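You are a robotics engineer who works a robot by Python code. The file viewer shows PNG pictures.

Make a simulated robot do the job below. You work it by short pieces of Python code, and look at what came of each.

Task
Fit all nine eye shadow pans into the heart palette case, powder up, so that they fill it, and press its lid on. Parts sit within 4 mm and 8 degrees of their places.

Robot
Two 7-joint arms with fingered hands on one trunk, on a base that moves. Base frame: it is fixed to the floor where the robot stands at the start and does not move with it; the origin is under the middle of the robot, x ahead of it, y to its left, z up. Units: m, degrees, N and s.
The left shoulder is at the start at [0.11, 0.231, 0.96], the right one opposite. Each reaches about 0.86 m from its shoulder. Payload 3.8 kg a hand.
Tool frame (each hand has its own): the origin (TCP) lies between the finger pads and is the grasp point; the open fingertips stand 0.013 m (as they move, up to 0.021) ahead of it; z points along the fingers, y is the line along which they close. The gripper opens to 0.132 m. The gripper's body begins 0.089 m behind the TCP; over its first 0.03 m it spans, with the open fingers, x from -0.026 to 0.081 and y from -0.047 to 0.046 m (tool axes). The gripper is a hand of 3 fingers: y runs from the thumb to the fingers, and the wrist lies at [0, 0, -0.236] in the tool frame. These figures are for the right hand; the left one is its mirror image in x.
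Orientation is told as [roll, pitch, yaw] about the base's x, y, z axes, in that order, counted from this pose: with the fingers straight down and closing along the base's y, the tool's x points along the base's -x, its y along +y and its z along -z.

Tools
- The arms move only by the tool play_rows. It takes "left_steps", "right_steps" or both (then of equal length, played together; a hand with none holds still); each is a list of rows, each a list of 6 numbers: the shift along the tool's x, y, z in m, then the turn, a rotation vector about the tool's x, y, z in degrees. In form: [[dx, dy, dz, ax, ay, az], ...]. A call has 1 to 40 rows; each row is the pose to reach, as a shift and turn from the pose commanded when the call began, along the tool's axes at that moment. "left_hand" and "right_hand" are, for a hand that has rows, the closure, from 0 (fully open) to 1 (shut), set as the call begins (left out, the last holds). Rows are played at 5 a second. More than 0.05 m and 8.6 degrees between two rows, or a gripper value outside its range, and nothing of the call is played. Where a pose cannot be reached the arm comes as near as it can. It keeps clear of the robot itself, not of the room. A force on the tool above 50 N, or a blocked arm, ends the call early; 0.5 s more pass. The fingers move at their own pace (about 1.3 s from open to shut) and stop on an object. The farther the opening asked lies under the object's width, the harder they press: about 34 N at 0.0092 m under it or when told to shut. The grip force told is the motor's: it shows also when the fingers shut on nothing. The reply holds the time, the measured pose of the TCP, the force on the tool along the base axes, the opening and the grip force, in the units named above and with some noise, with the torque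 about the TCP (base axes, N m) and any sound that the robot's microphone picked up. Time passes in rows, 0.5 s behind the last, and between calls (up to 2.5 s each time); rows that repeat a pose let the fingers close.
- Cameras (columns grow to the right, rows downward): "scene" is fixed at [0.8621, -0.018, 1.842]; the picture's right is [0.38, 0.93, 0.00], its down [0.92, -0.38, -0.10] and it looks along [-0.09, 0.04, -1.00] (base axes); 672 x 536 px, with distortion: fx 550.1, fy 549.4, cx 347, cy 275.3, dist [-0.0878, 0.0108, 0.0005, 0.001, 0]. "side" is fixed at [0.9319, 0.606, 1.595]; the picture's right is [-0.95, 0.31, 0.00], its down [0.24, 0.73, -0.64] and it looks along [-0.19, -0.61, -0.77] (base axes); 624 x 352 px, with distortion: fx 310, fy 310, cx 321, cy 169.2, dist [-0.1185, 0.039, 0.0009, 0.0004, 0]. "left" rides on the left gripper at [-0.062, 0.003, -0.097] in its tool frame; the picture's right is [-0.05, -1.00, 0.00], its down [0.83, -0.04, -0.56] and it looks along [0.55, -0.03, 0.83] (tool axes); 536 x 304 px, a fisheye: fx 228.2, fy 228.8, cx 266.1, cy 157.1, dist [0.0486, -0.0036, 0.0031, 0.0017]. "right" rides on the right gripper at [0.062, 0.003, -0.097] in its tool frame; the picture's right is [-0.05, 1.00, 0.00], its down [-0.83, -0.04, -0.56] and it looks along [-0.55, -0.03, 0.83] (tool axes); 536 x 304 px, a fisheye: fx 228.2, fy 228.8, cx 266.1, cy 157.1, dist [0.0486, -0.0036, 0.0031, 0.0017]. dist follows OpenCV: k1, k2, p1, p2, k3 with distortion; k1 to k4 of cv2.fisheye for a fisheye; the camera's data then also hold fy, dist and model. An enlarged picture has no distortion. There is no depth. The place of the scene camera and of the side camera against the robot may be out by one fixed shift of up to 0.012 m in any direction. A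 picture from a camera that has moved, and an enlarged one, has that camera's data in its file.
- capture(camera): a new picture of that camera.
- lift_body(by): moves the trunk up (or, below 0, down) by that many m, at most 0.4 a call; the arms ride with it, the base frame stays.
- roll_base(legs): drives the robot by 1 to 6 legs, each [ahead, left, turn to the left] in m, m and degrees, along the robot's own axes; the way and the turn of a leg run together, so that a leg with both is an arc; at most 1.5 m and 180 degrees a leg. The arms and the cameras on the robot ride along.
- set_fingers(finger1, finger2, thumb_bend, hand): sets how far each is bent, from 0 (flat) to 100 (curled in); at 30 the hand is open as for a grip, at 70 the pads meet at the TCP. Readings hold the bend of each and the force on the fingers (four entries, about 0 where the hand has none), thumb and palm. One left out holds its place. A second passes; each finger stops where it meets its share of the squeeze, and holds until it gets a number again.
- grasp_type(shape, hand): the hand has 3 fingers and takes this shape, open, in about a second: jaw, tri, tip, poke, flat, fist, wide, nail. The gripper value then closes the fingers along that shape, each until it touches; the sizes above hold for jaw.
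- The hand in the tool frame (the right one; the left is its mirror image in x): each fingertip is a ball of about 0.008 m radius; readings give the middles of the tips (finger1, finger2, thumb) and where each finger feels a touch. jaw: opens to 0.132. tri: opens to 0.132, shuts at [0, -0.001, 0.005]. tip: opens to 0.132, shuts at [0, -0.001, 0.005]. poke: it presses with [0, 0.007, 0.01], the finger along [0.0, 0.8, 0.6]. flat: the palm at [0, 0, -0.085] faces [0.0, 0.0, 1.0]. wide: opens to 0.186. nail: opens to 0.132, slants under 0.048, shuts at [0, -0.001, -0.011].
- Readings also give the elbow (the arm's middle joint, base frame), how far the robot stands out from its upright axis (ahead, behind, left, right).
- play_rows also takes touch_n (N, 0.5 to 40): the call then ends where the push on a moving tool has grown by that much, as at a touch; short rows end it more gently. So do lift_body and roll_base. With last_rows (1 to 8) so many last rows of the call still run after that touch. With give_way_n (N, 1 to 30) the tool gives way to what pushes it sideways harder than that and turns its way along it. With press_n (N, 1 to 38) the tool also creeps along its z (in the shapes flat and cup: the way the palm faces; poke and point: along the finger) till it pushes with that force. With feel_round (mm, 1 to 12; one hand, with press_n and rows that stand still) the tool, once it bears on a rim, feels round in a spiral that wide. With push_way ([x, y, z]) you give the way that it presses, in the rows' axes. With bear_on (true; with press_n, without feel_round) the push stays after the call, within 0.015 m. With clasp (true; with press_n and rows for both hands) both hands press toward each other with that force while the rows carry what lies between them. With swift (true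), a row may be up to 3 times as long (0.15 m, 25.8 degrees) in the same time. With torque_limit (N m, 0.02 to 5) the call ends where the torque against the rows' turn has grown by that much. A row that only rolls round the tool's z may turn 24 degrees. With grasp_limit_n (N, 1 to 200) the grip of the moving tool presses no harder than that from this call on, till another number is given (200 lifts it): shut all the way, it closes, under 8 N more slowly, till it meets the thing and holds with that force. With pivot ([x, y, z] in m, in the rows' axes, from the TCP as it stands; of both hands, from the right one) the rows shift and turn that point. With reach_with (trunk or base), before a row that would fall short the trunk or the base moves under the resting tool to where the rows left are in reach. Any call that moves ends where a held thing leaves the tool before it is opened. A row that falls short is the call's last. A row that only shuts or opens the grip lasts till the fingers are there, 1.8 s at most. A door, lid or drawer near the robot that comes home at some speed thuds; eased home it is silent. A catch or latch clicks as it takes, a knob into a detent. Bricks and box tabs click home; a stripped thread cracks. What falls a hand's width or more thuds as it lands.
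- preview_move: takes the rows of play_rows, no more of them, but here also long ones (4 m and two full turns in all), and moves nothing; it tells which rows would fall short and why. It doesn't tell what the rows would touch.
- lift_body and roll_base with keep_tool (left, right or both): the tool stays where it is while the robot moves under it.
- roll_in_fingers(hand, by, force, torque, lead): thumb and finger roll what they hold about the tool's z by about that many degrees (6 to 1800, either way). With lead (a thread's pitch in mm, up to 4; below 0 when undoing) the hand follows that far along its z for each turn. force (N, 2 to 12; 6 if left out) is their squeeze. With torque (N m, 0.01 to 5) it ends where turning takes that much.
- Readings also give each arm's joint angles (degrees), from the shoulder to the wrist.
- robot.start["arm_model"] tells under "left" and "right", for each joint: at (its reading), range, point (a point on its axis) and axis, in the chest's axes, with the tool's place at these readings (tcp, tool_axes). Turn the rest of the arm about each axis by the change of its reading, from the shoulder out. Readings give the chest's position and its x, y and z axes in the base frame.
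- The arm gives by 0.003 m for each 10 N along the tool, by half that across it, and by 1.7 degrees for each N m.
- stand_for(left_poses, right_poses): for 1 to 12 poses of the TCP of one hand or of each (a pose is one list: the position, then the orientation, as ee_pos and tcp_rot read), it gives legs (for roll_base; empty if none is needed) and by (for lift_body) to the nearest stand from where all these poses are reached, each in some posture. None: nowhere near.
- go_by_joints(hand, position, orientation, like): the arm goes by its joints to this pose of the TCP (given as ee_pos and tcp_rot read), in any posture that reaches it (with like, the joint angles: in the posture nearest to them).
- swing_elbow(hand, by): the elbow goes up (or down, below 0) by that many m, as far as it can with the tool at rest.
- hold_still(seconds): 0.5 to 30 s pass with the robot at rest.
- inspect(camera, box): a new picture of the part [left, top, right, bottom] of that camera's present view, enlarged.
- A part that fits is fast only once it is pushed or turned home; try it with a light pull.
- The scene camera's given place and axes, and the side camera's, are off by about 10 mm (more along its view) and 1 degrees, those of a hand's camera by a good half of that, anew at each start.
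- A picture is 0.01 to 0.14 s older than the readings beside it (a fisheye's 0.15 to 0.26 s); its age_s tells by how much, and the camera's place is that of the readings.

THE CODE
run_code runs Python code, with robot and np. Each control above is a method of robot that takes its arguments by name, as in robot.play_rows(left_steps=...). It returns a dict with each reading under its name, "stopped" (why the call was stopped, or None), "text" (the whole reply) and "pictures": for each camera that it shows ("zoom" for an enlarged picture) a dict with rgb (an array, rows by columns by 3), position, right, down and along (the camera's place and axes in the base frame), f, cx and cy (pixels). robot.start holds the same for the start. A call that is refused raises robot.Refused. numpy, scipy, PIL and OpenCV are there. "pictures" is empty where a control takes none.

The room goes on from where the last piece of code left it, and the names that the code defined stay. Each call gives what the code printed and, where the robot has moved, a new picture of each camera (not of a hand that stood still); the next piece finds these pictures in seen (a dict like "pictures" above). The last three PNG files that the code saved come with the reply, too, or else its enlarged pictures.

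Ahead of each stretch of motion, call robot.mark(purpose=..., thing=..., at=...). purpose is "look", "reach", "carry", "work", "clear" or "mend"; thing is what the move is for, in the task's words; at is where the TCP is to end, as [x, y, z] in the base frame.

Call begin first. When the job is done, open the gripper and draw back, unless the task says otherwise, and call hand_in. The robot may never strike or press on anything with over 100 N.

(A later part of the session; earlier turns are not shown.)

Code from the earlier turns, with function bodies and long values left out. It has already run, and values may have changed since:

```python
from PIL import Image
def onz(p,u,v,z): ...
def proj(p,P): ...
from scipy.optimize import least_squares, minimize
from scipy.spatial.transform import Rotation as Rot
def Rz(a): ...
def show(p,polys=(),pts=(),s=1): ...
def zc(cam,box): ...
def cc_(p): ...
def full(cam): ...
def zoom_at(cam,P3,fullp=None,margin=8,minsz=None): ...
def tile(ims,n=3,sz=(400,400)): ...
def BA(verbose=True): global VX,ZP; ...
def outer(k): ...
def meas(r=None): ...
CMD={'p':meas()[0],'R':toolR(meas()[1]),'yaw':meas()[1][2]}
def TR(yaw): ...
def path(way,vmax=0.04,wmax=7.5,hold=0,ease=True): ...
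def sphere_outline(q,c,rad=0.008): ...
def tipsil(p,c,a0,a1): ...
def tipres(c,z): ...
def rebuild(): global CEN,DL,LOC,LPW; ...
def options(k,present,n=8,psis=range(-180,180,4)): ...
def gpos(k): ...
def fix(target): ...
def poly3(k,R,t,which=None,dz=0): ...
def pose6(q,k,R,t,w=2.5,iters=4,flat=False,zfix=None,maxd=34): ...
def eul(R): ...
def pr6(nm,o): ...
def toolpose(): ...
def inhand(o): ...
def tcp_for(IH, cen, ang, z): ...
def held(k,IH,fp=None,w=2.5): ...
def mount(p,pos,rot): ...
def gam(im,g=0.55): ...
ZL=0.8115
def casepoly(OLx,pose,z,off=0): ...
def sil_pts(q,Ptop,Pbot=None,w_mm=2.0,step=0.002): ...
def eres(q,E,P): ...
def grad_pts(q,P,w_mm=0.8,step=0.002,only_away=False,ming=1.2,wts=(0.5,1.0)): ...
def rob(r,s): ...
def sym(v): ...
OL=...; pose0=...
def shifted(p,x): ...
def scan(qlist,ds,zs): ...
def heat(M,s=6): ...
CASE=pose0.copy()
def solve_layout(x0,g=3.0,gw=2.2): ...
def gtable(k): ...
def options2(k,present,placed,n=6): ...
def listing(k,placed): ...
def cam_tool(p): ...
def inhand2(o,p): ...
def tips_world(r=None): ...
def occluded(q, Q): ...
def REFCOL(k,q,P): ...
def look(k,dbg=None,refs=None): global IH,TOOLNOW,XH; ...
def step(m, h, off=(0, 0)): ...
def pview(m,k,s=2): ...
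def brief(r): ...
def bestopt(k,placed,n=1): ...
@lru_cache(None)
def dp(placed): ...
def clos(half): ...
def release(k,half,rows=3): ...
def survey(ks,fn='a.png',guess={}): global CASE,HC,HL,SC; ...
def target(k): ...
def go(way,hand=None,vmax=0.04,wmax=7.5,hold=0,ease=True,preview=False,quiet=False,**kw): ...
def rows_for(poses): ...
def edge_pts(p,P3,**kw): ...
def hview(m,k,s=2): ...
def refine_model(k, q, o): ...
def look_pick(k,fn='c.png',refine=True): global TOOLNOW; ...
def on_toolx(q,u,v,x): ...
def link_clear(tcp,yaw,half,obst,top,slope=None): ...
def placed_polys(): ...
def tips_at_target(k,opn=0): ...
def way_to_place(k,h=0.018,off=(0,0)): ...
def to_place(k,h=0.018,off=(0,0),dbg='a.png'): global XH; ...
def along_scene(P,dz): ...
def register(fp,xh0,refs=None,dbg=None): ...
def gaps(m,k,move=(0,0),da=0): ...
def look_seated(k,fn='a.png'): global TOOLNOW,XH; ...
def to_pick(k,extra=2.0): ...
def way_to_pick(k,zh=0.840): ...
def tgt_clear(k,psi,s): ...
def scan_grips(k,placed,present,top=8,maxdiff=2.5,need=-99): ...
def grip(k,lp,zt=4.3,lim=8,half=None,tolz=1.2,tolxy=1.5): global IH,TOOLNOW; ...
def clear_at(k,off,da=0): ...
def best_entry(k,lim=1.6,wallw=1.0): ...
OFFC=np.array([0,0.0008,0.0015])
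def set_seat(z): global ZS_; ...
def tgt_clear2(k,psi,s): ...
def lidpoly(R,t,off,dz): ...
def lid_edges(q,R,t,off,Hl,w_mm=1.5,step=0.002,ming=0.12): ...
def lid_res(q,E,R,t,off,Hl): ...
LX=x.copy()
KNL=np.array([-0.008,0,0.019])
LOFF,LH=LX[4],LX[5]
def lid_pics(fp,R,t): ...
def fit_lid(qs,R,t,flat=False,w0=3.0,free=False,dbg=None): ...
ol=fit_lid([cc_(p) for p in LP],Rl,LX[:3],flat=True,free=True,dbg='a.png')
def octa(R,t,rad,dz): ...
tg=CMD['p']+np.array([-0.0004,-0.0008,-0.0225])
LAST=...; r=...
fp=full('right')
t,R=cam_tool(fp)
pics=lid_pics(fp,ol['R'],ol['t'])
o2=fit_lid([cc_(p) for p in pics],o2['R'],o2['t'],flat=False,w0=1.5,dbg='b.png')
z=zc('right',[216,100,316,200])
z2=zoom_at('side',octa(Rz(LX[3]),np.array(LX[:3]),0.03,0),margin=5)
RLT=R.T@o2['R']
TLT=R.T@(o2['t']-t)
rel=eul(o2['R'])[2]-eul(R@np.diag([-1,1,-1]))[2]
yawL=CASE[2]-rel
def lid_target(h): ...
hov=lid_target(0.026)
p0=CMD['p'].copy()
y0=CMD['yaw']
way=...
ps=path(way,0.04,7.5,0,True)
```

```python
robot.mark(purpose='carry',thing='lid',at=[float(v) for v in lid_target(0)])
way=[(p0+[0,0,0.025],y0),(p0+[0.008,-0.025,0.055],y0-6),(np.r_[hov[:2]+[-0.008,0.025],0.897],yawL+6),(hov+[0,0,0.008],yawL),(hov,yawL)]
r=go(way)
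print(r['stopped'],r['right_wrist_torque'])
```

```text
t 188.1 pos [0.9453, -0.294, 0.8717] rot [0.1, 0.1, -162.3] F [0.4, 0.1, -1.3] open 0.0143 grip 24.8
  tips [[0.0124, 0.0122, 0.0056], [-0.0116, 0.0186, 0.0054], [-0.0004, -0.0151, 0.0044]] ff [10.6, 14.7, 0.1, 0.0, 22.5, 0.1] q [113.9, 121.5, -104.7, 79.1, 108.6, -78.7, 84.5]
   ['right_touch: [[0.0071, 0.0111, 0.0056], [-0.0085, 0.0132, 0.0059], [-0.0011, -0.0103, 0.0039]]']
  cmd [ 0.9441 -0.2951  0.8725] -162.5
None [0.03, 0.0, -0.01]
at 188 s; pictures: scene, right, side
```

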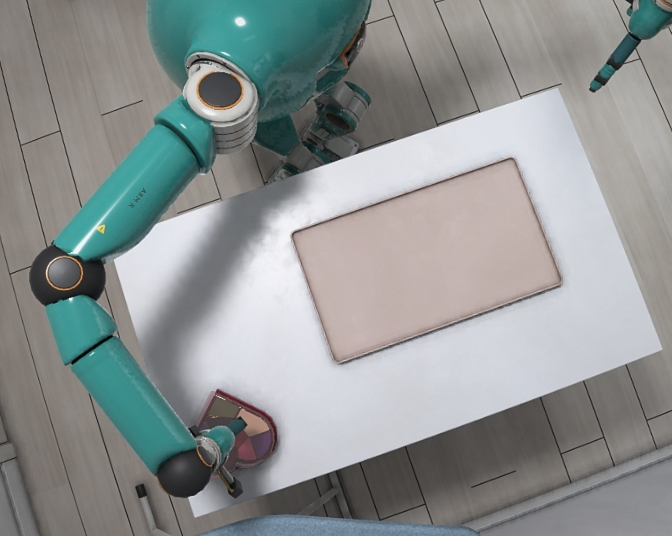

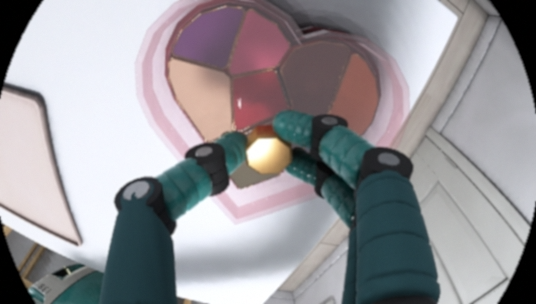

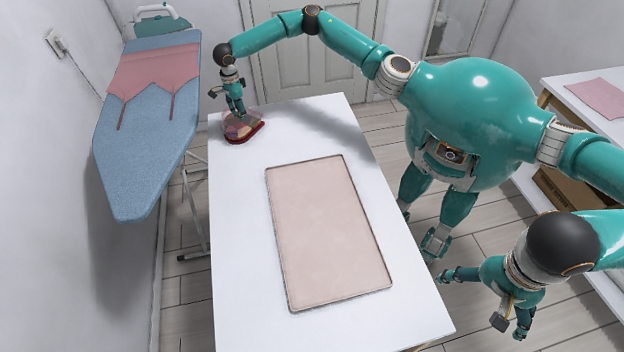

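```python
fp=full('right');t,R=cam_tool(fp);TOOLNOW=(t,R);print(t)
pics=lid_pics(fp,R@RLT,t+R@TLT)
o3=fit_lid([cc_(p) for p in pics],R@RLT,t+R@TLT,w0=3.5)
o3=fit_lid([cc_(p) for p in pics],o3['R'],o3['t'],w0=1.5,dbg='b.png')
RLT3=R.T@o3['R'];TLT3=R.T@(o3['t']-t);print(TLT,TLT3)
XH=np.r_[CMD['p']-OFFC-t,0,0,np.radians(-0.2)]
XH=register(fp,XH,dbg='a.png')
```

```text
[ 0.94577012 -0.29511694  0.87183048]
 lid [ 0.9527 -0.2969  0.8547] [-0.98 -0.53 -2.23] off,H -0.67 16.71 sd [0.1  0.21 0.1 ] [0.24 0.11 0.12] [(40, 0.05), (20, 0.05), (26, 0.08), (22, 0.1), (25, 0.15), (29, 0.1), (18, 0.21)]
 lid [ 0.9527 -0.2969  0.8547] [-0.98 -0.52 -2.24] off,H -0.67 16.71 sd [0.1  0.21 0.1 ] [0.24 0.11 0.12] [(40, 0.05), (20, 0.06), (26, 0.08), (22, 0.1), (25, 0.15), (29, 0.1), (18, 0.2)]
[0.0058724  0.00485665 0.01678602] [0.00601865 0.00374785 0.01709635]
 reg [-2.41 -1.07 -0.15] [-0.   -0.13 -0.16] dz,off [-0.29 -0.12] sd [0.05 0.04 0.13 0.13] [('c', 8, 0.01), ('c', 4, 0.07), ('c', 31, 0.12), ('c', 50, 0.02), ('c', 35, 0.02), ('c', 23, 0.07), ('c', 13, 0.18), ('green', 28, 0.11), ('blue', 10, 0.88), ('pink', 51, 0.11), ('purple', 54, 0.1), ('cream', 61, 0.12), ('orange', 55, 0.14), ('brown', 57, 0.05), ('red', 41, 0.13)]
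at 188 s; pictures: b.png, a.png
```

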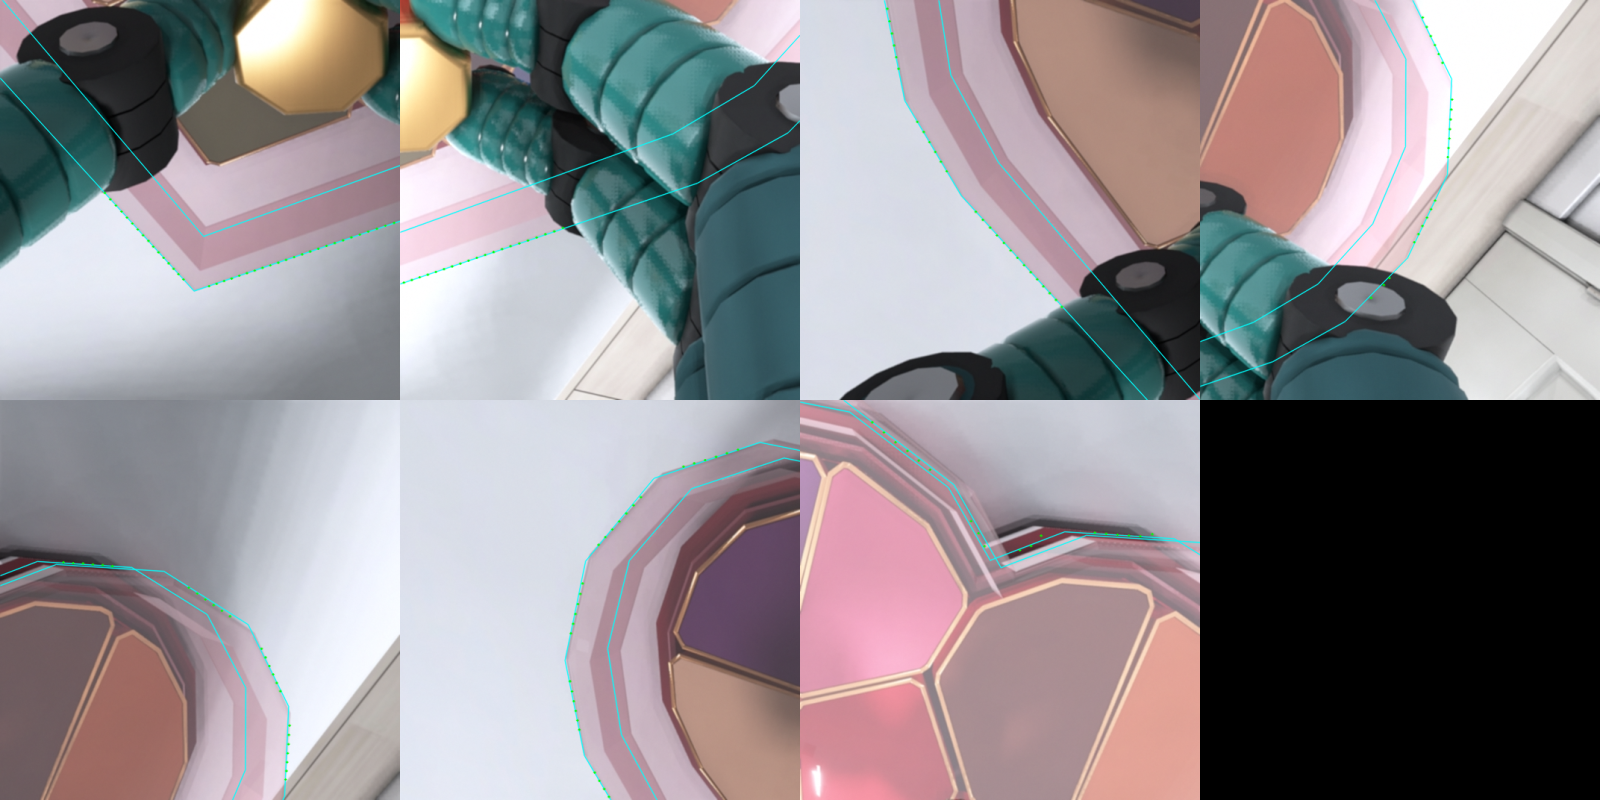

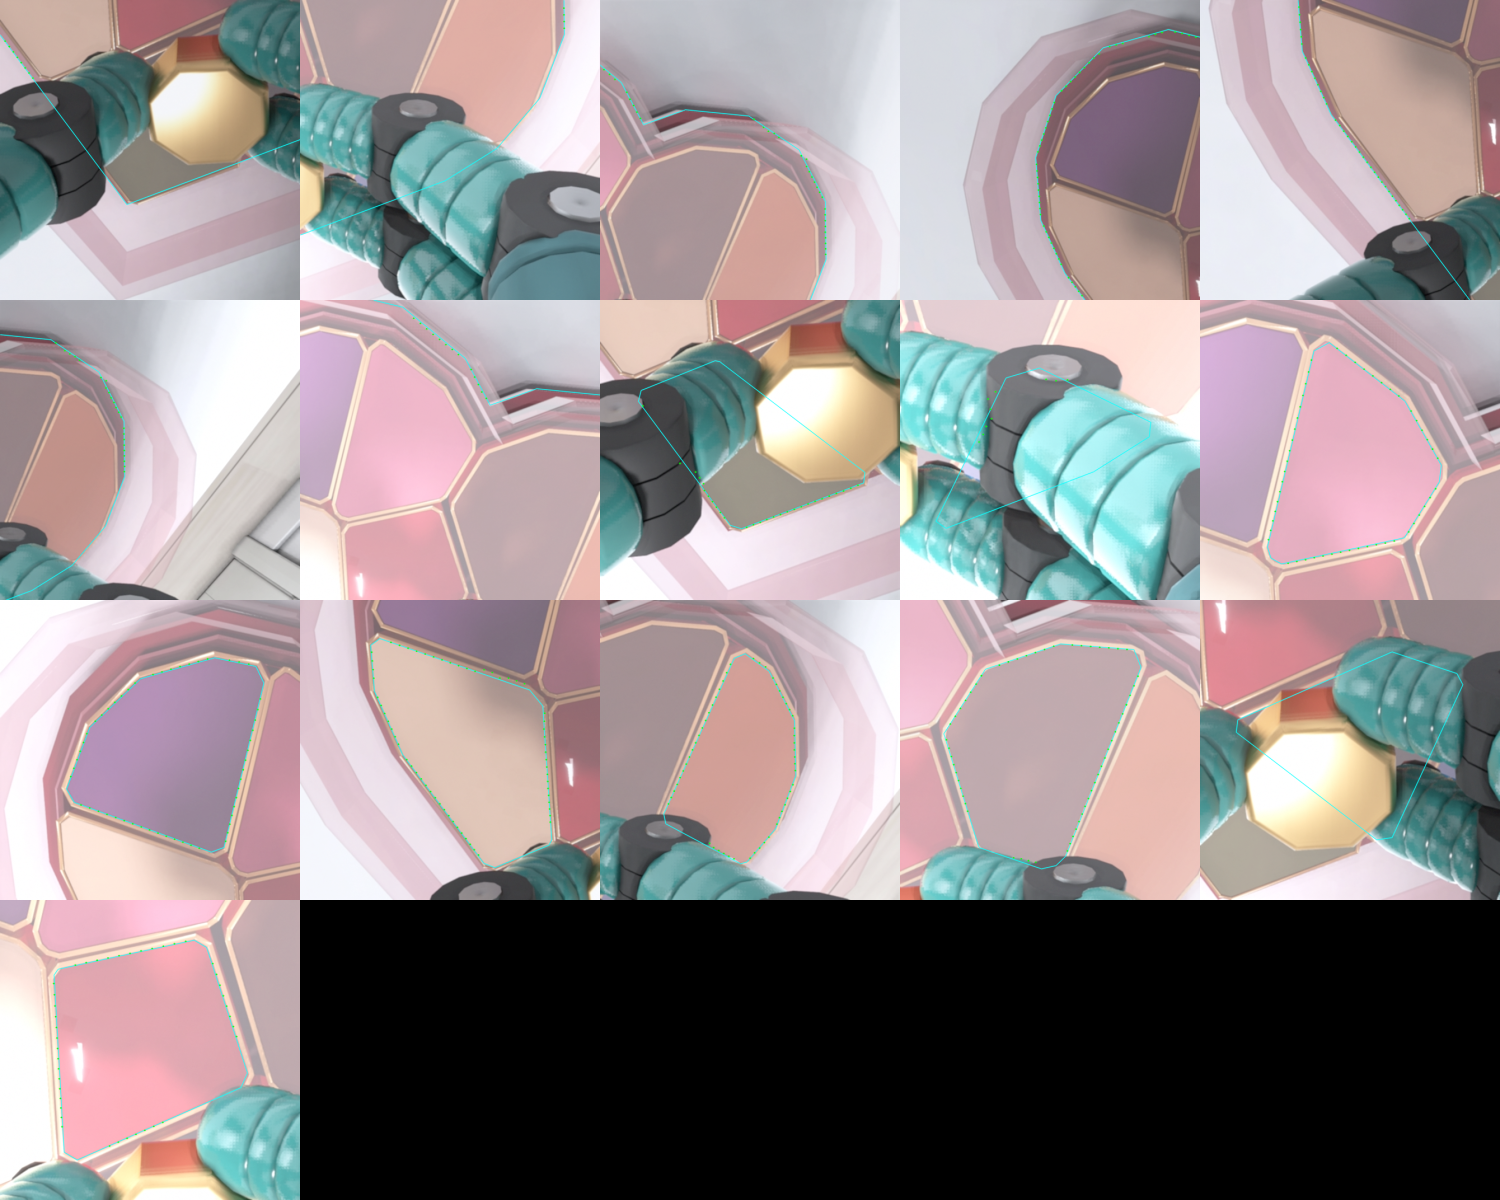

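```python
def to_case(o,x):
    Rx=Rot.from_rotvec(x[3:6]).as_matrix();c=np.r_[pose0[:2],ZL]
    return Rx@o['R'],c+Rx@(o['t']-c)+x[:3]
Rl,tl=to_case(o3,XH);print(tl,eul(Rl),'to go',(np.r_[CASE[:2],ZL+LH]-tl)*1000,CASE[2]-eul(Rl)[2])
Pt,Pb=lidpoly(Rl,tl,LOFF,0),lidpoly(Rl,tl,LOFF,-LH)
zs=zoom_at('scene',Pt,margin=5);zd=zoom_at('side',Pt,margin=5)
zn=zc('right',[260,0,350,70])
Image.fromarray(tile([show(cc_(zs),[Pt,Pb],[]),zs['rgb']],2,(840,672))).save('a.png')
Image.fromarray(tile([show(cc_(zd),[Pt,Pb],[]),zd['rgb']],1,(1248,700))).save('b.png')
Image.fromarray(tile([show(shifted(zn,XH),[Pt,Pb],[]),zn['rgb']],2,(900,700))).save('c.png')
```

```text
[ 0.95017289 -0.29794529  0.85460342] [-0.97304454 -0.65084726 -2.39290526] to go [  0.94861146  -0.77734463 -26.39836677] -1.6943053277872457
at 188 s; pictures: a.png, b.png, c.png
```

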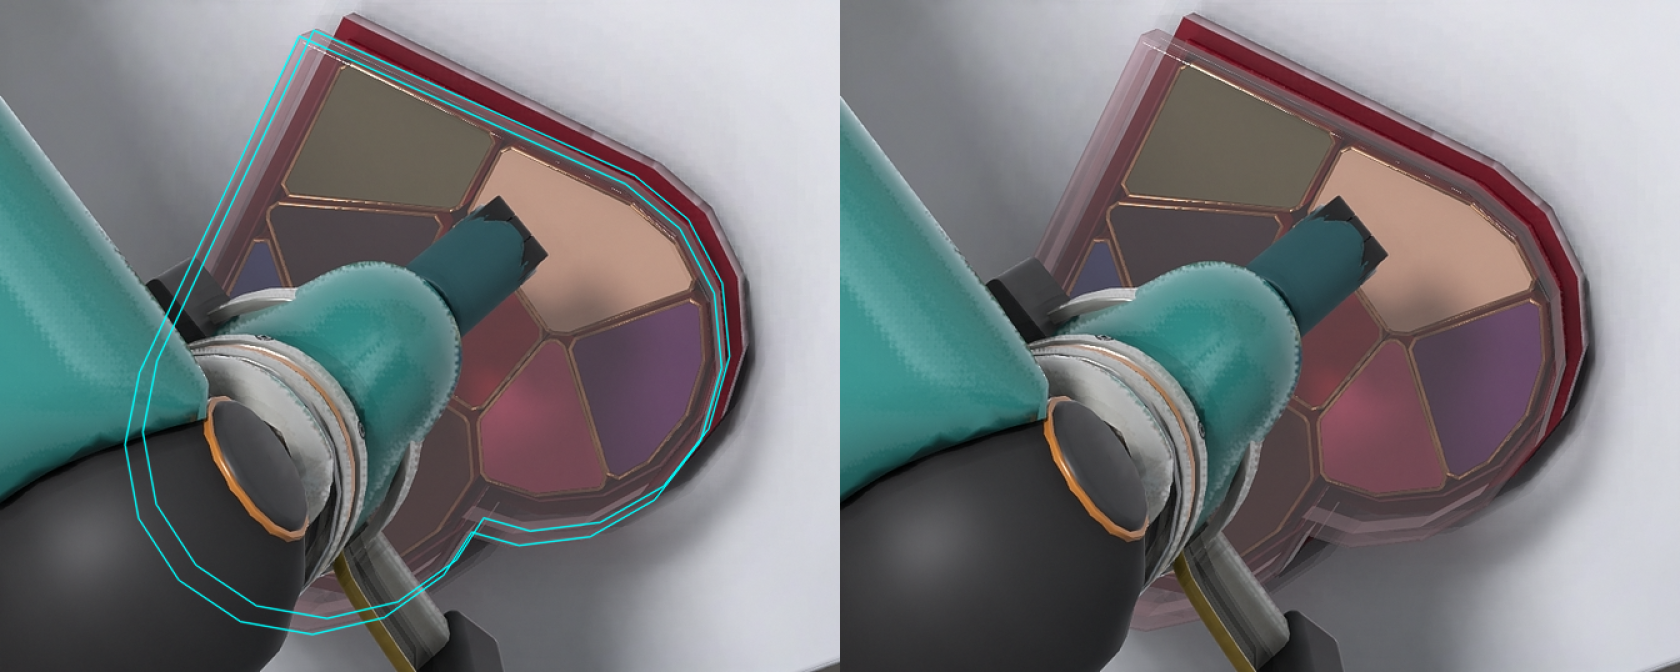

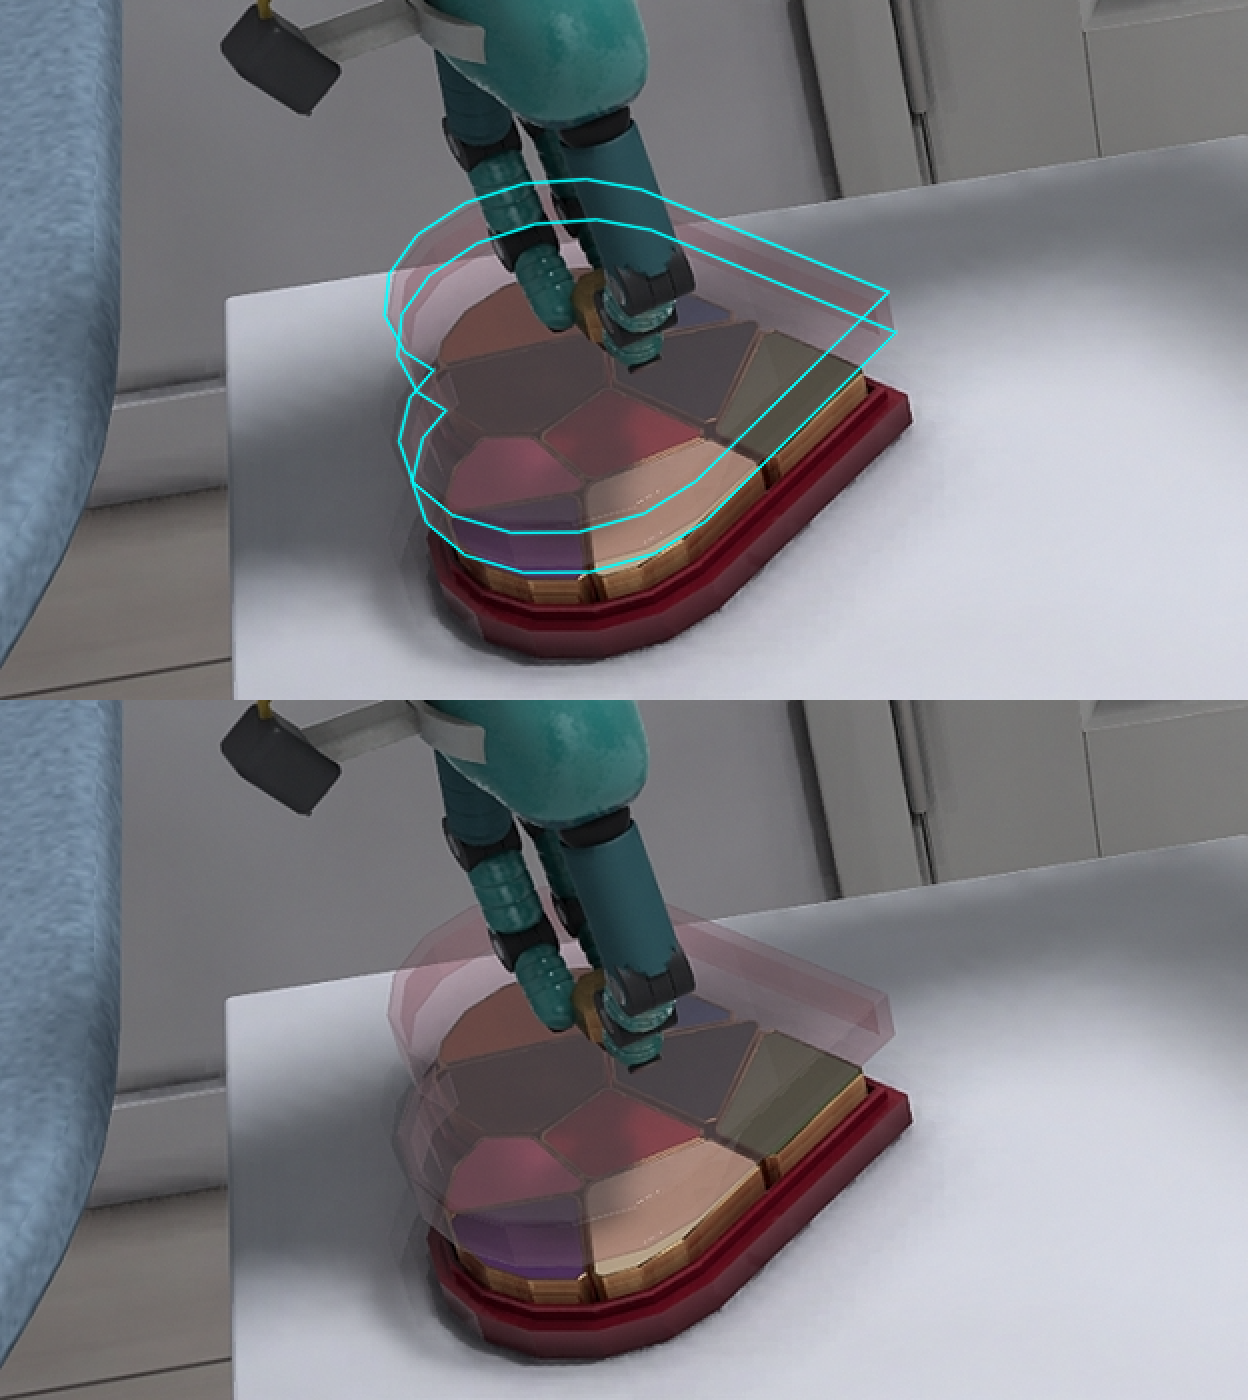

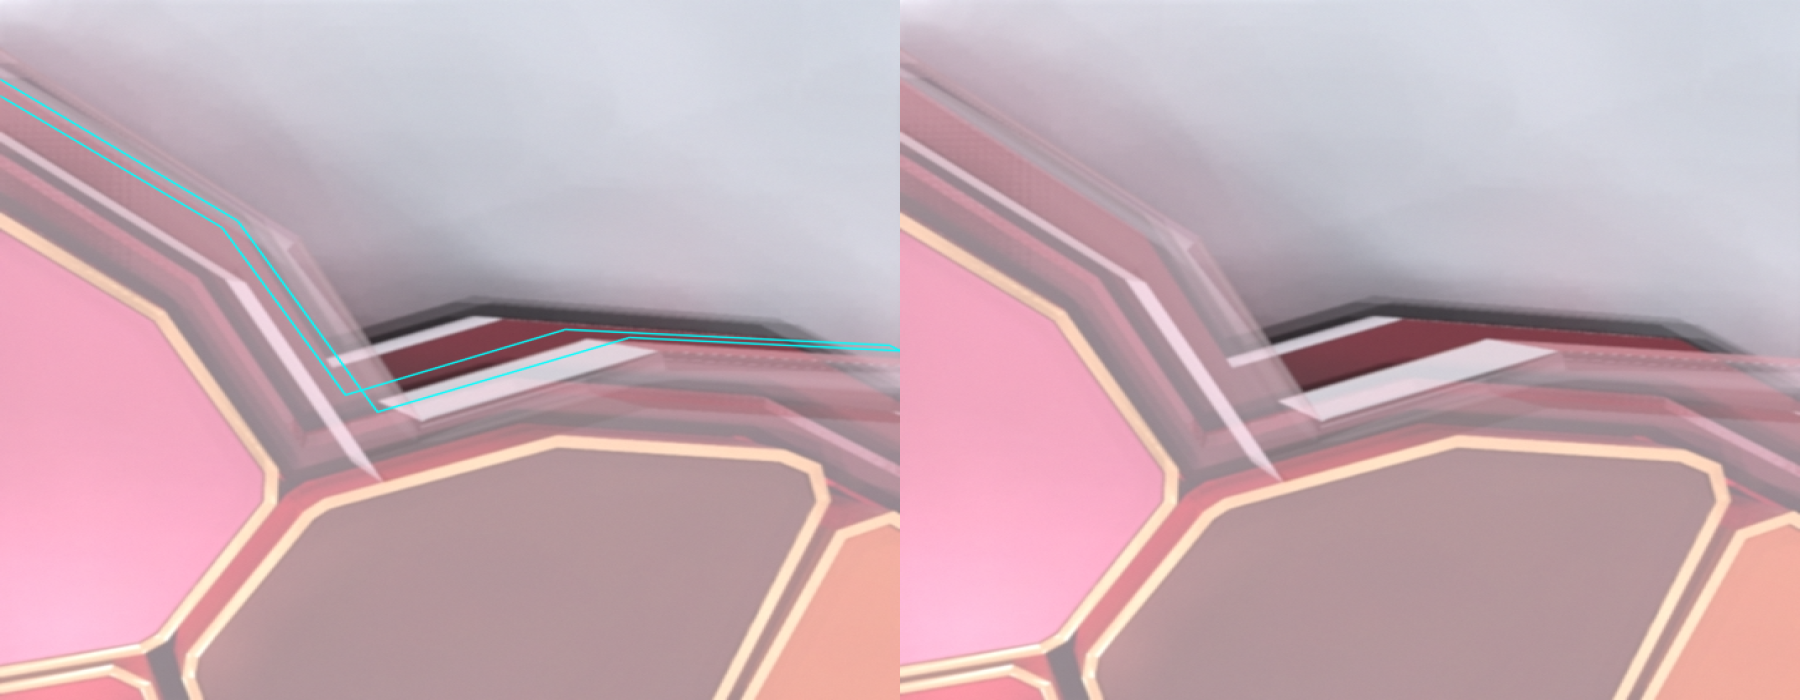

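```python
_le=lid_edges if '_le' not in globals() else _le
SKIP=set()
def lid_edges(q,R,t,off,Hl,**kw):
    return {k:v for k,v in _le(q,R,t,off,Hl,**kw).items() if k[0] not in SKIP}
SKIP={6,7,8,9,10,11}
o3=fit_lid([cc_(p) for p in pics],o3['R'],o3['t'],w0=2.5)
o3=fit_lid([cc_(p) for p in pics],o3['R'],o3['t'],w0=1.0,dbg='b.png')
Rl,tl=to_case(o3,XH);print(tl,eul(Rl),'to go',(np.r_[CASE[:2],ZL+LH]-tl)*1000,CASE[2]-eul(Rl)[2])
Pt,Pb=lidpoly(Rl,tl,LOFF,0),lidpoly(Rl,tl,LOFF,-LH)
Image.fromarray(tile([show(shifted(zn,XH),[Pt,Pb],[]),show(cc_(zs),[Pt,Pb],[])],2,(900,700))).save('c.png')
```

```text
lid [ 0.9527 -0.298   0.855 ] [ 0.34 -0.59 -2.98] off,H -0.67 16.71 sd [0.12 0.39 0.13] [0.45 0.13 0.25] [(40, 0.0), (20, 0.01), (25, 0.0), (19, 0.06), (13, 0.05), (29, 0.0)]
 lid [ 0.9527 -0.298   0.855 ] [ 0.35 -0.59 -2.98] off,H -0.67 16.71 sd [0.12 0.39 0.13] [0.45 0.13 0.25] [(40, 0.0), (20, 0.03), (25, 0.0), (19, 0.06), (13, 0.05), (29, 0.0)]
[ 0.95023649 -0.29911462  0.85487787] [ 0.35495614 -0.71425291 -3.14108179] to go [  0.88501968   0.39198899 -26.67282219] -0.9461288022630878
at 188 s; pictures: b.png, c.png
```

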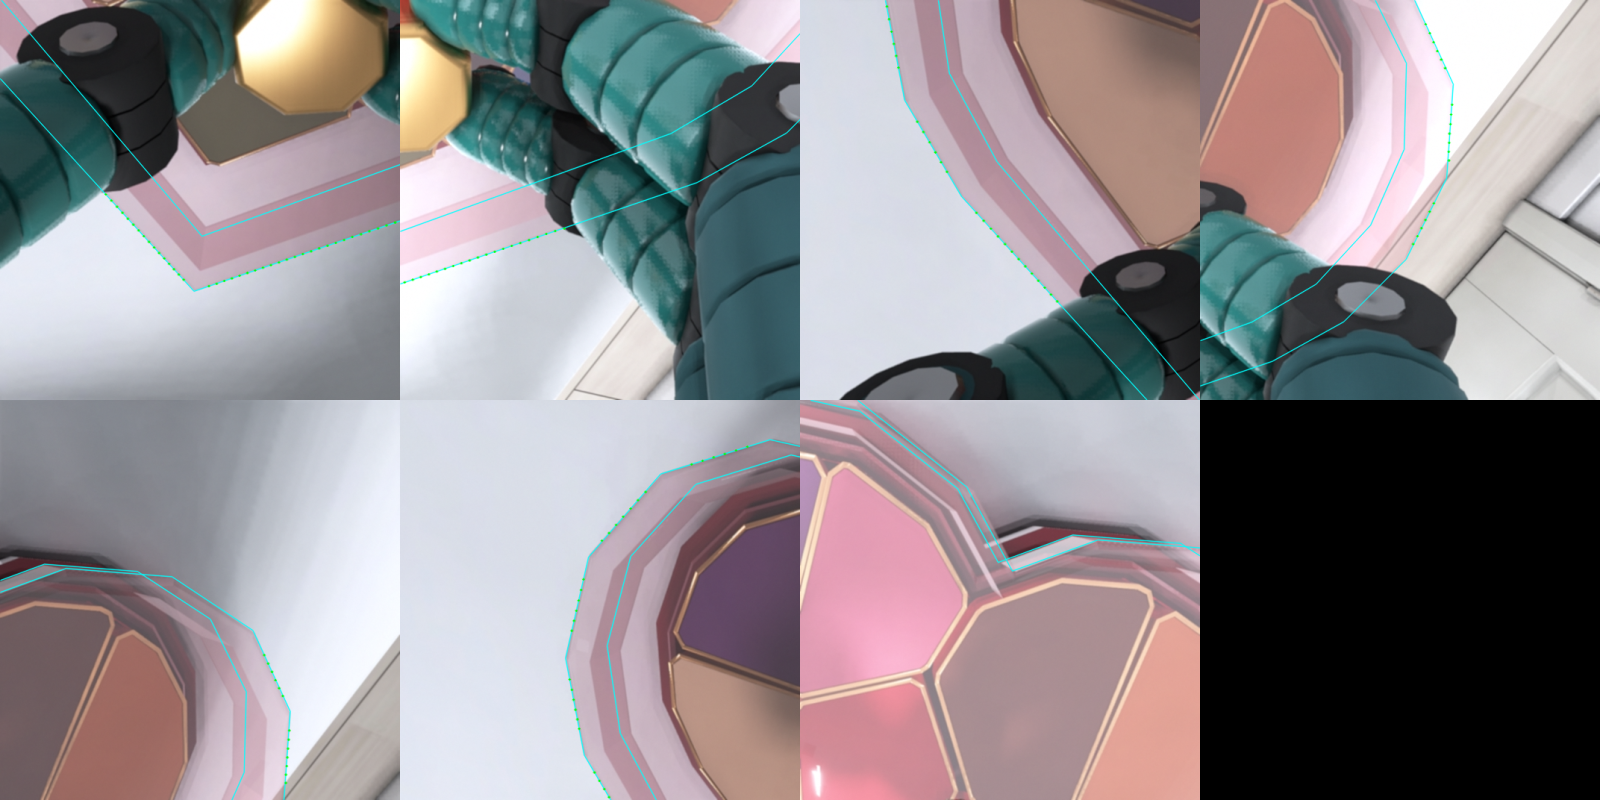

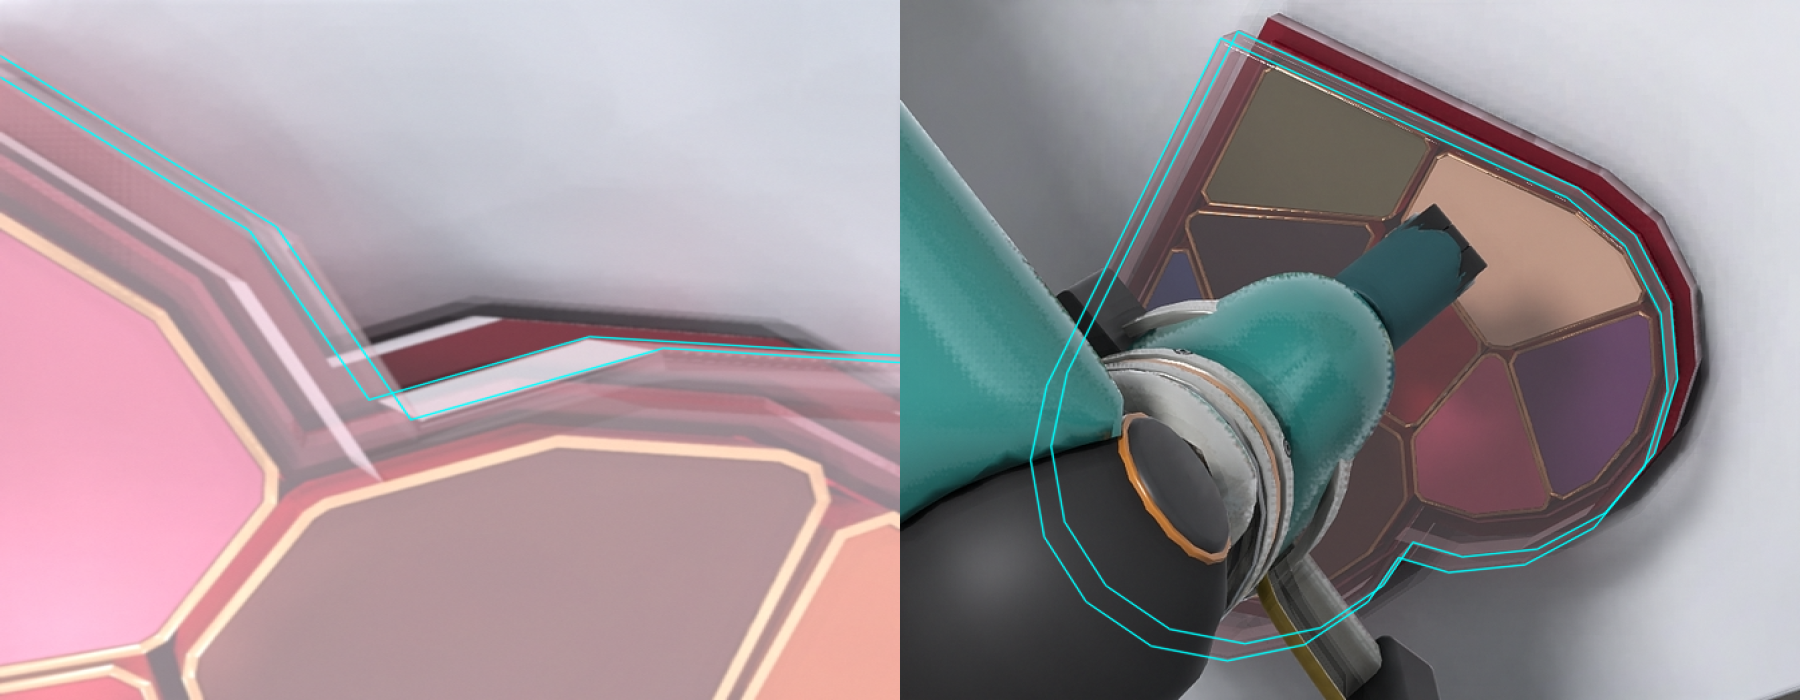

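```python
def refit_pts(pics,o,zq,marks):
    qs=[cc_(p) for p in pics];R0,t0=o['R'],o['t']
    Es=[lid_edges(q,R0,t0,LOFF,LH,w_mm=0.8,ming=0.08) for q in qs];q=cc_(zq)
    def f(x,raw=False):
        Rn=Rot.from_rotvec(x[3:6]).as_matrix()@R0;tn=t0+x[:3]
        r=np.concatenate([lid_res(q_,E,Rn,tn,LOFF,LH) for q_,E in zip(qs,Es)])
        m=np.concatenate([onz(q,*uv,lidpoly(Rn,tn,LOFF,dz)[i,2])[:2]-lidpoly(Rn,tn,LOFF,dz)[i,:2] for i,dz,uv in marks])
        if raw:return r,m
        return np.r_[0.5*rob(r,0.0002),m/0.00012]
    s=least_squares(f,np.zeros(6),x_scale=[1e-3]*3+[0.01]*3);r,m=f(s.x,True)
    sd=np.sqrt(np.diag(np.linalg.inv(s.jac.T@s.jac)))
    print('res',np.median(abs(r))*1000,(m*1000).round(2),'sd',(sd[:3]*1000).round(2),np.degrees(sd[3:]).round(2))
    return dict(R=Rot.from_rotvec(s.x[3:6]).as_matrix()@R0,t=t0+s.x[:3])
hh,ww=zn['rgb'].shape[:2];sc=lambda u,v:((u+0.5)*ww/900-0.5,(v+0.5)*hh/700-0.5)
print(proj(shifted(zn,XH),Pt[7:12])*[900/ww,700/hh])
marks=[(9,0,sc(423,421)),(9,-LH,sc(379,401)),(8,0,sc(658,351)),(8,-LH,sc(587,339))]
o4=refit_pts(pics,o3,zn,marks)
Rl,tl=to_case(o4,XH);print(tl,eul(Rl),'to go',(np.r_[CASE[:2],ZL+LH]-tl)*1000,CASE[2]-eul(Rl)[2])
Pt,Pb=lidpoly(Rl,tl,LOFF,0),lidpoly(Rl,tl,LOFF,-LH)
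Image.fromarray(tile([show(shifted(zn,XH),[Pt,Pb],[]),show(cc_(zd),[Pt,Pb],[])],1,(1248,800))).save('c.png')
SKIP={7,8,9,10}
_=fit_lid([cc_(zs),cc_(zd)],Rl,tl,w0=1.5,dbg='b.png')
```

```text
[[1026.23773534  369.59634903]
 [ 662.59285824  347.52490122]
 [ 410.04143451  419.02275392]
 [ 275.84676708  226.38853674]
 [ -57.87629485   19.59417237]]
res 0.02838274723053801 [ 0.11 -0.38  0.09 -0.41 -0.18  0.47 -0.14  0.28] sd [0.06 0.07 0.07] [0.1  0.08 0.05]
[ 0.95020556 -0.29932019  0.85487699] [ 0.58656471 -0.70708619 -3.25632987] to go [  0.91594819   0.59755722 -26.67193555] -0.8308807159707916
 lid [ 0.9503 -0.2969  0.8558] [ 1.08 -0.45 -3.57] off,H -0.67 16.7 sd [0.09 0.11 0.12] [0.08 0.13 0.1 ] [(93, 0.11), (96, 0.11)]
at 188 s; pictures: c.png, b.png
```

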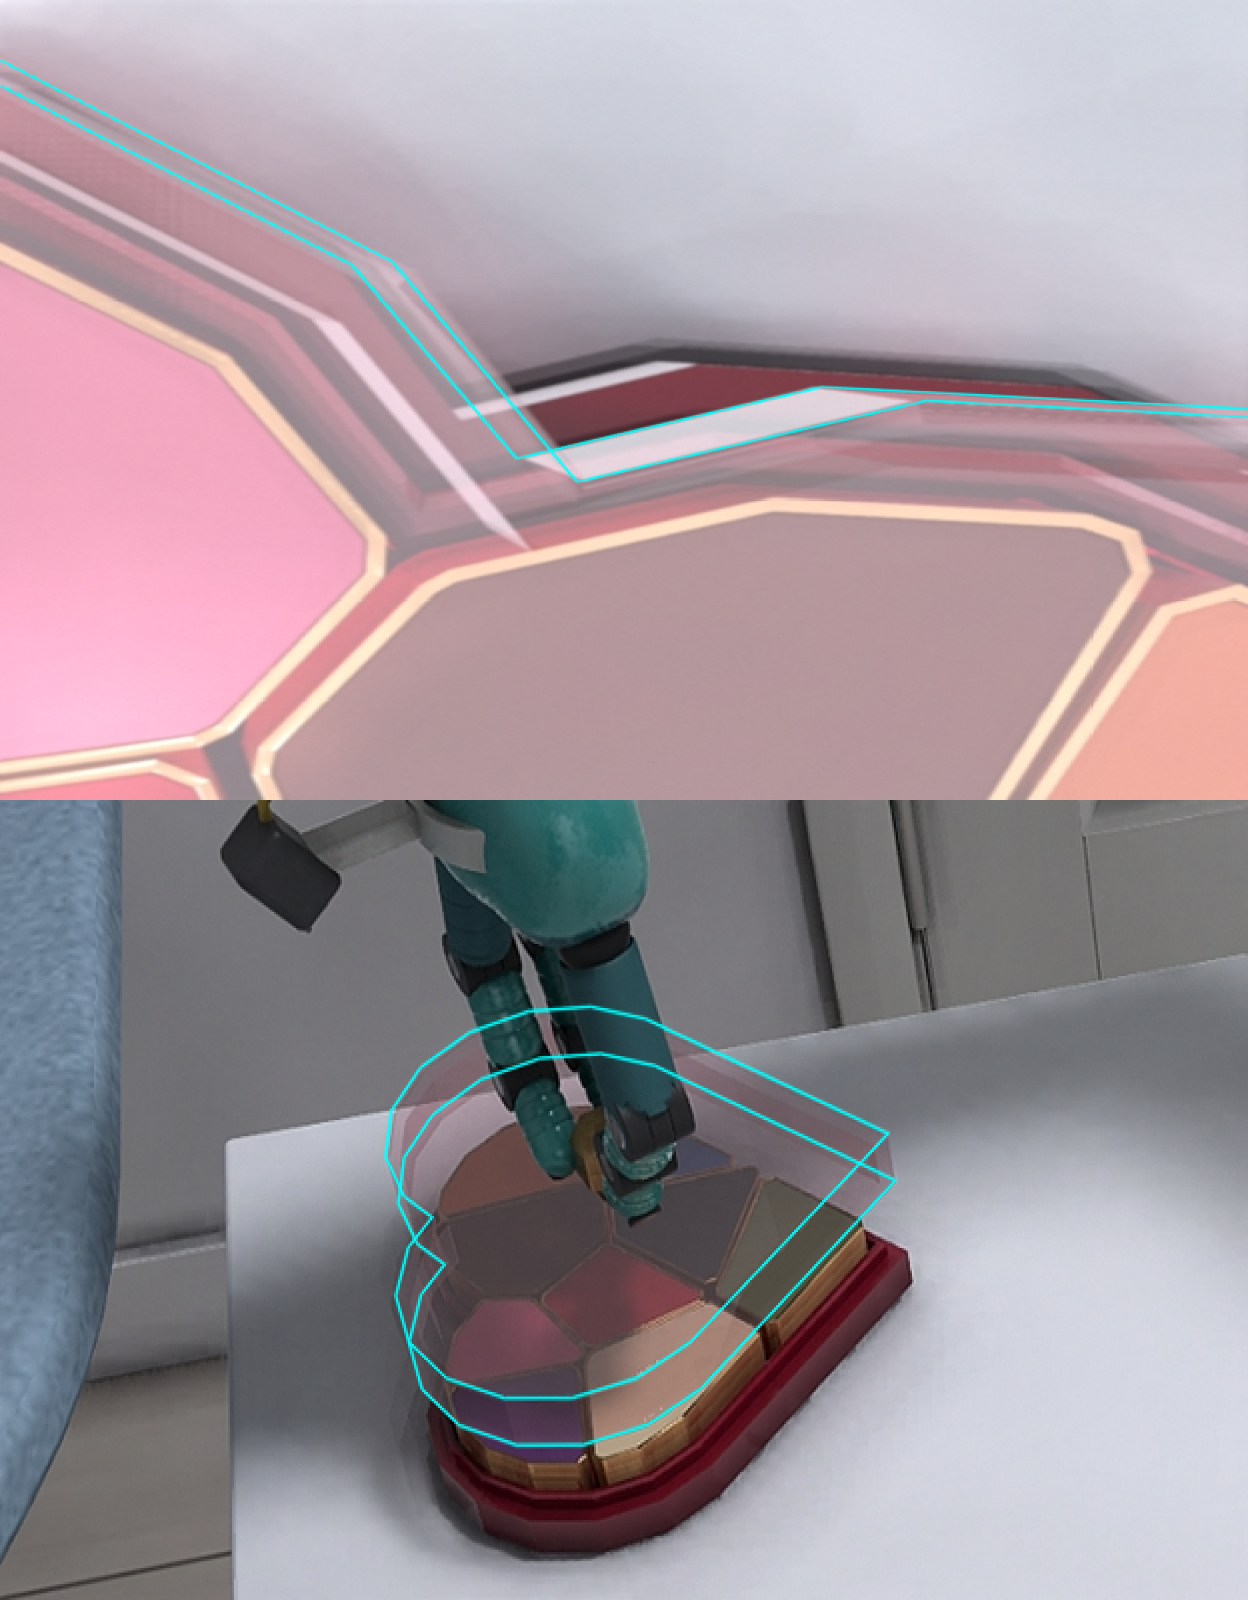

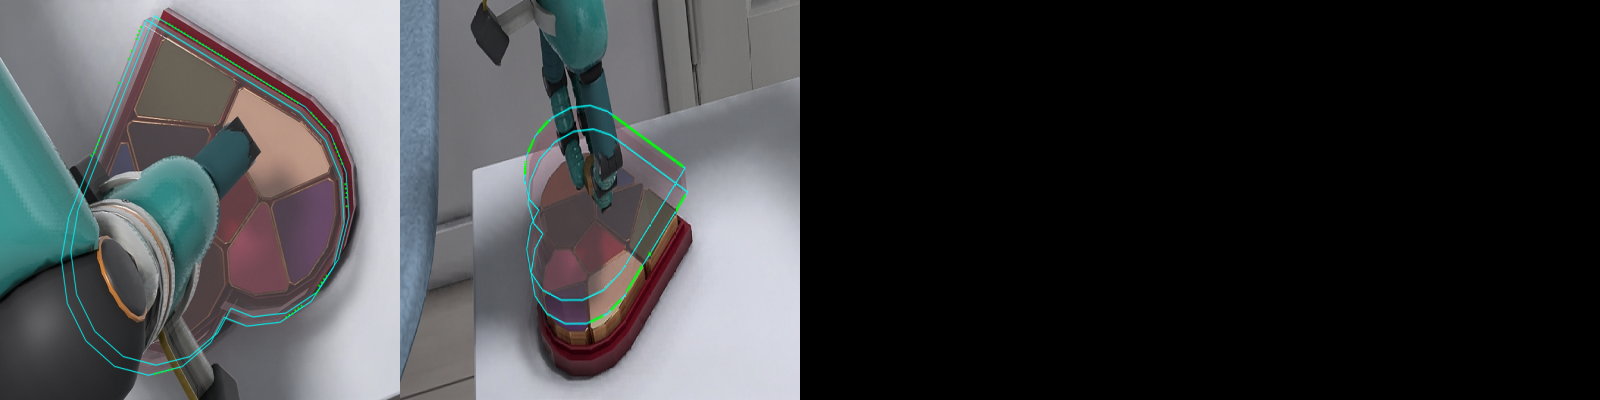

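```python
def lid_move(Rl,tl,tcp_case,h,n=5,fr=None,**kw):
    global LAST
    dR=Rz(CASE[2])@Rl.T;tt=np.r_[CASE[:2],ZL+LH+h]
    dp=tt+dR@(tcp_case-tl)-tcp_case;rv=Rot.from_matrix(dR).as_rotvec()
    zs_=fr if fr is not None else np.arange(1,n+1)/n
    poses=[]
    for s in zs_:
        a=min(1,2*s);poses.append((CMD['p']+np.r_[dp[:2]*a,dp[2]*s],Rot.from_rotvec(rv*a).as_matrix()@CMD['R']))
    print('dp',(dp*1000).round(2),np.degrees(rv).round(2))
    LAST=robot.play_rows(right_steps=rows_for(poses),**kw)
    if not LAST['stopped']:CMD.update(p=poses[-1][0],R=poses[-1][1],yaw=CMD['yaw']+np.degrees(rv[2]))
    brief(LAST);return LAST
tcp_case=to_case(dict(R=R,t=t),XH)[1]
r=lid_move(Rl,tl,tcp_case,0.009,fr=[0.2,0.5,0.75,0.92,1.0],touch_n=4)
print(r['stopped'],CMD)
```

```text
dp [  1.18   0.86 -17.61] [-0.54  0.74 -0.83]
t 189.5 pos [0.9467, -0.2936, 0.8549] rot [0.2, -0.6, -163.1] F [0.0, -0.1, -1.7] open 0.0143 grip 24.7
  tips [[0.0124, 0.0122, 0.0056], [-0.0116, 0.0186, 0.0054], [-0.0004, -0.0151, 0.0044]] ff [10.6, 14.9, 0.0, 0.1, 22.7, 0.0] q [112.5, 119.9, -106.7, 78.3, 110.0, -76.2, 84.8]
   ['right_touch: [[0.0076, 0.0109, 0.005], [-0.0086, 0.0134, 0.0063], [-0.0006, -0.0102, 0.0028]]']
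None {'p': array([ 0.94523999, -0.29420713,  0.8548768 ]), 'R': array([[ 0.95764653,  0.28765101, -0.01303889],
       [ 0.28754641, -0.95772125, -0.00933091],
       [-0.01517167,  0.00518643, -0.99987145]]), 'yaw': np.float64(-163.28462740922288)}
at 189 s; pictures: scene, right, side
```

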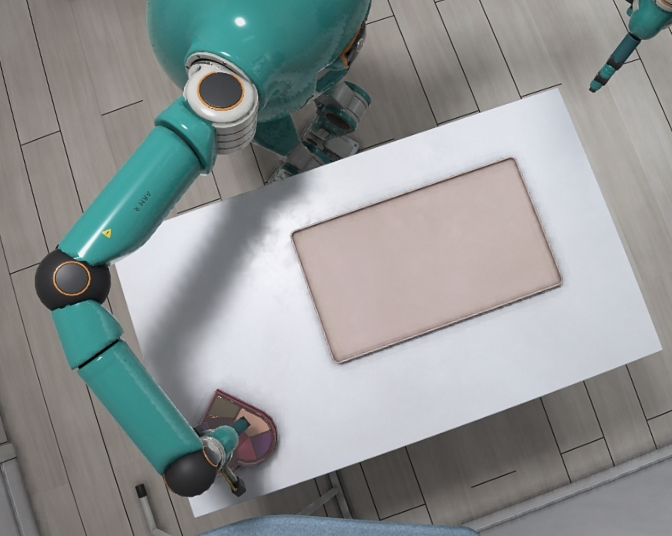

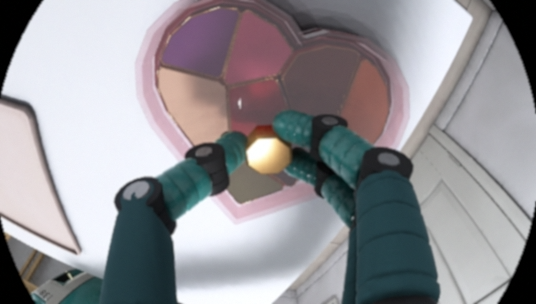

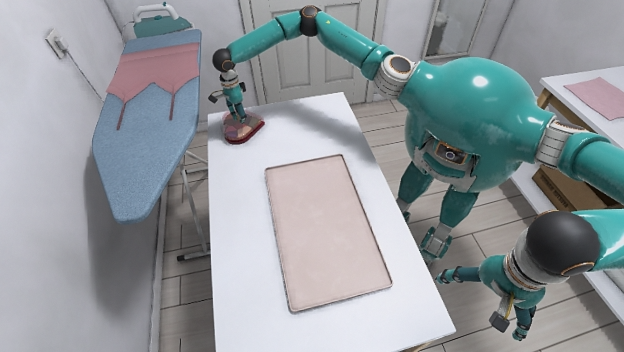

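```python
RLT4=R.T@o4['R'];TLT4=R.T@(o4['t']-t)
fp=full('right');t,R=cam_tool(fp);TOOLNOW=(t,R);print(t)
pics=lid_pics(fp,R@RLT4,t+R@TLT4);SKIP={6,7,8,9,10,11}
o5=fit_lid([cc_(p) for p in pics],R@RLT4,t+R@TLT4,w0=1.2)
print('pred',(t+R@TLT4).round(4),eul(R@RLT4).round(2))
XH=np.r_[CMD['p']-OFFC-t,0,0,np.radians(-0.2)]
XH=register(fp,XH,refs=['green','pink','purple','cream','orange','brown','red'],dbg='a.png')
for o in (dict(R=R@RLT4,t=t+R@TLT4),o5):
    Rl,tl=to_case(o,XH);print(tl,eul(Rl),'to go',(np.r_[CASE[:2],ZL+LH]-tl)*1000,CASE[2]-eul(Rl)[2])
Rl,tl=to_case(dict(R=R@RLT4,t=t+R@TLT4),XH)
Pt,Pb=lidpoly(Rl,tl,LOFF,0),lidpoly(Rl,tl,LOFF,-LH)
zs=zoom_at('scene',Pt,margin=5);zd=zoom_at('side',Pt,margin=5);zn=zc('right',[260,0,350,70])
Image.fromarray(tile([show(shifted(zn,XH),[Pt,Pb,casepoly(OL,CASE,ZL)],[]),zn['rgb'],zs['rgb'],show(cc_(zs),[Pt,Pb],[])],2,(900,700))).save('c.png')
Image.fromarray(tile([show(cc_(zd),[Pt,Pb],[]),zd['rgb']],1,(1248,700))).save('b.png')
```

```text
[ 0.94712059 -0.29466235  0.85507635]
 lid [ 0.9539 -0.2978  0.8382] [ 0.19  0.09 -3.86] off,H -0.67 16.71 sd [0.11 0.37 0.13] [0.42 0.12 0.25] [(41, 0.0), (14, 0.07), (25, 0.0), (19, 0.05), (29, 0.0), (19, 0.05), (34, 0.03)]
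pred [ 0.9538 -0.2979  0.8382] [ 0.36  0.06 -3.92]
 reg [-2.18 -0.83 -0.72] [ 0.01 -0.11 -0.06] dz,off [-0.32 -0.11] sd [0.06 0.05 0.14 0.16] [('c', 9, 0.01), ('c', 25, 0.12), ('c', 23, 0.12), ('c', 36, 0.01), ('green', 40, 0.12), ('pink', 51, 0.12), ('purple', 54, 0.11), ('cream', 57, 0.14), ('orange', 47, 0.09), ('brown', 49, 0.06), ('red', 26, 0.14)]
[ 0.95158421 -0.29878732  0.83748254] [ 0.36946823 -0.03964484 -3.97996052] to go [-0.4627038   0.06469169 -9.27749127] -0.10725007520482022
[ 0.95162065 -0.29865715  0.83749018] [ 0.20044601 -0.0171513  -3.91815527] to go [-0.49914293 -0.06548605 -9.28512578] -0.1690553188824886
at 189 s; pictures: a.png, c.png, b.png
```

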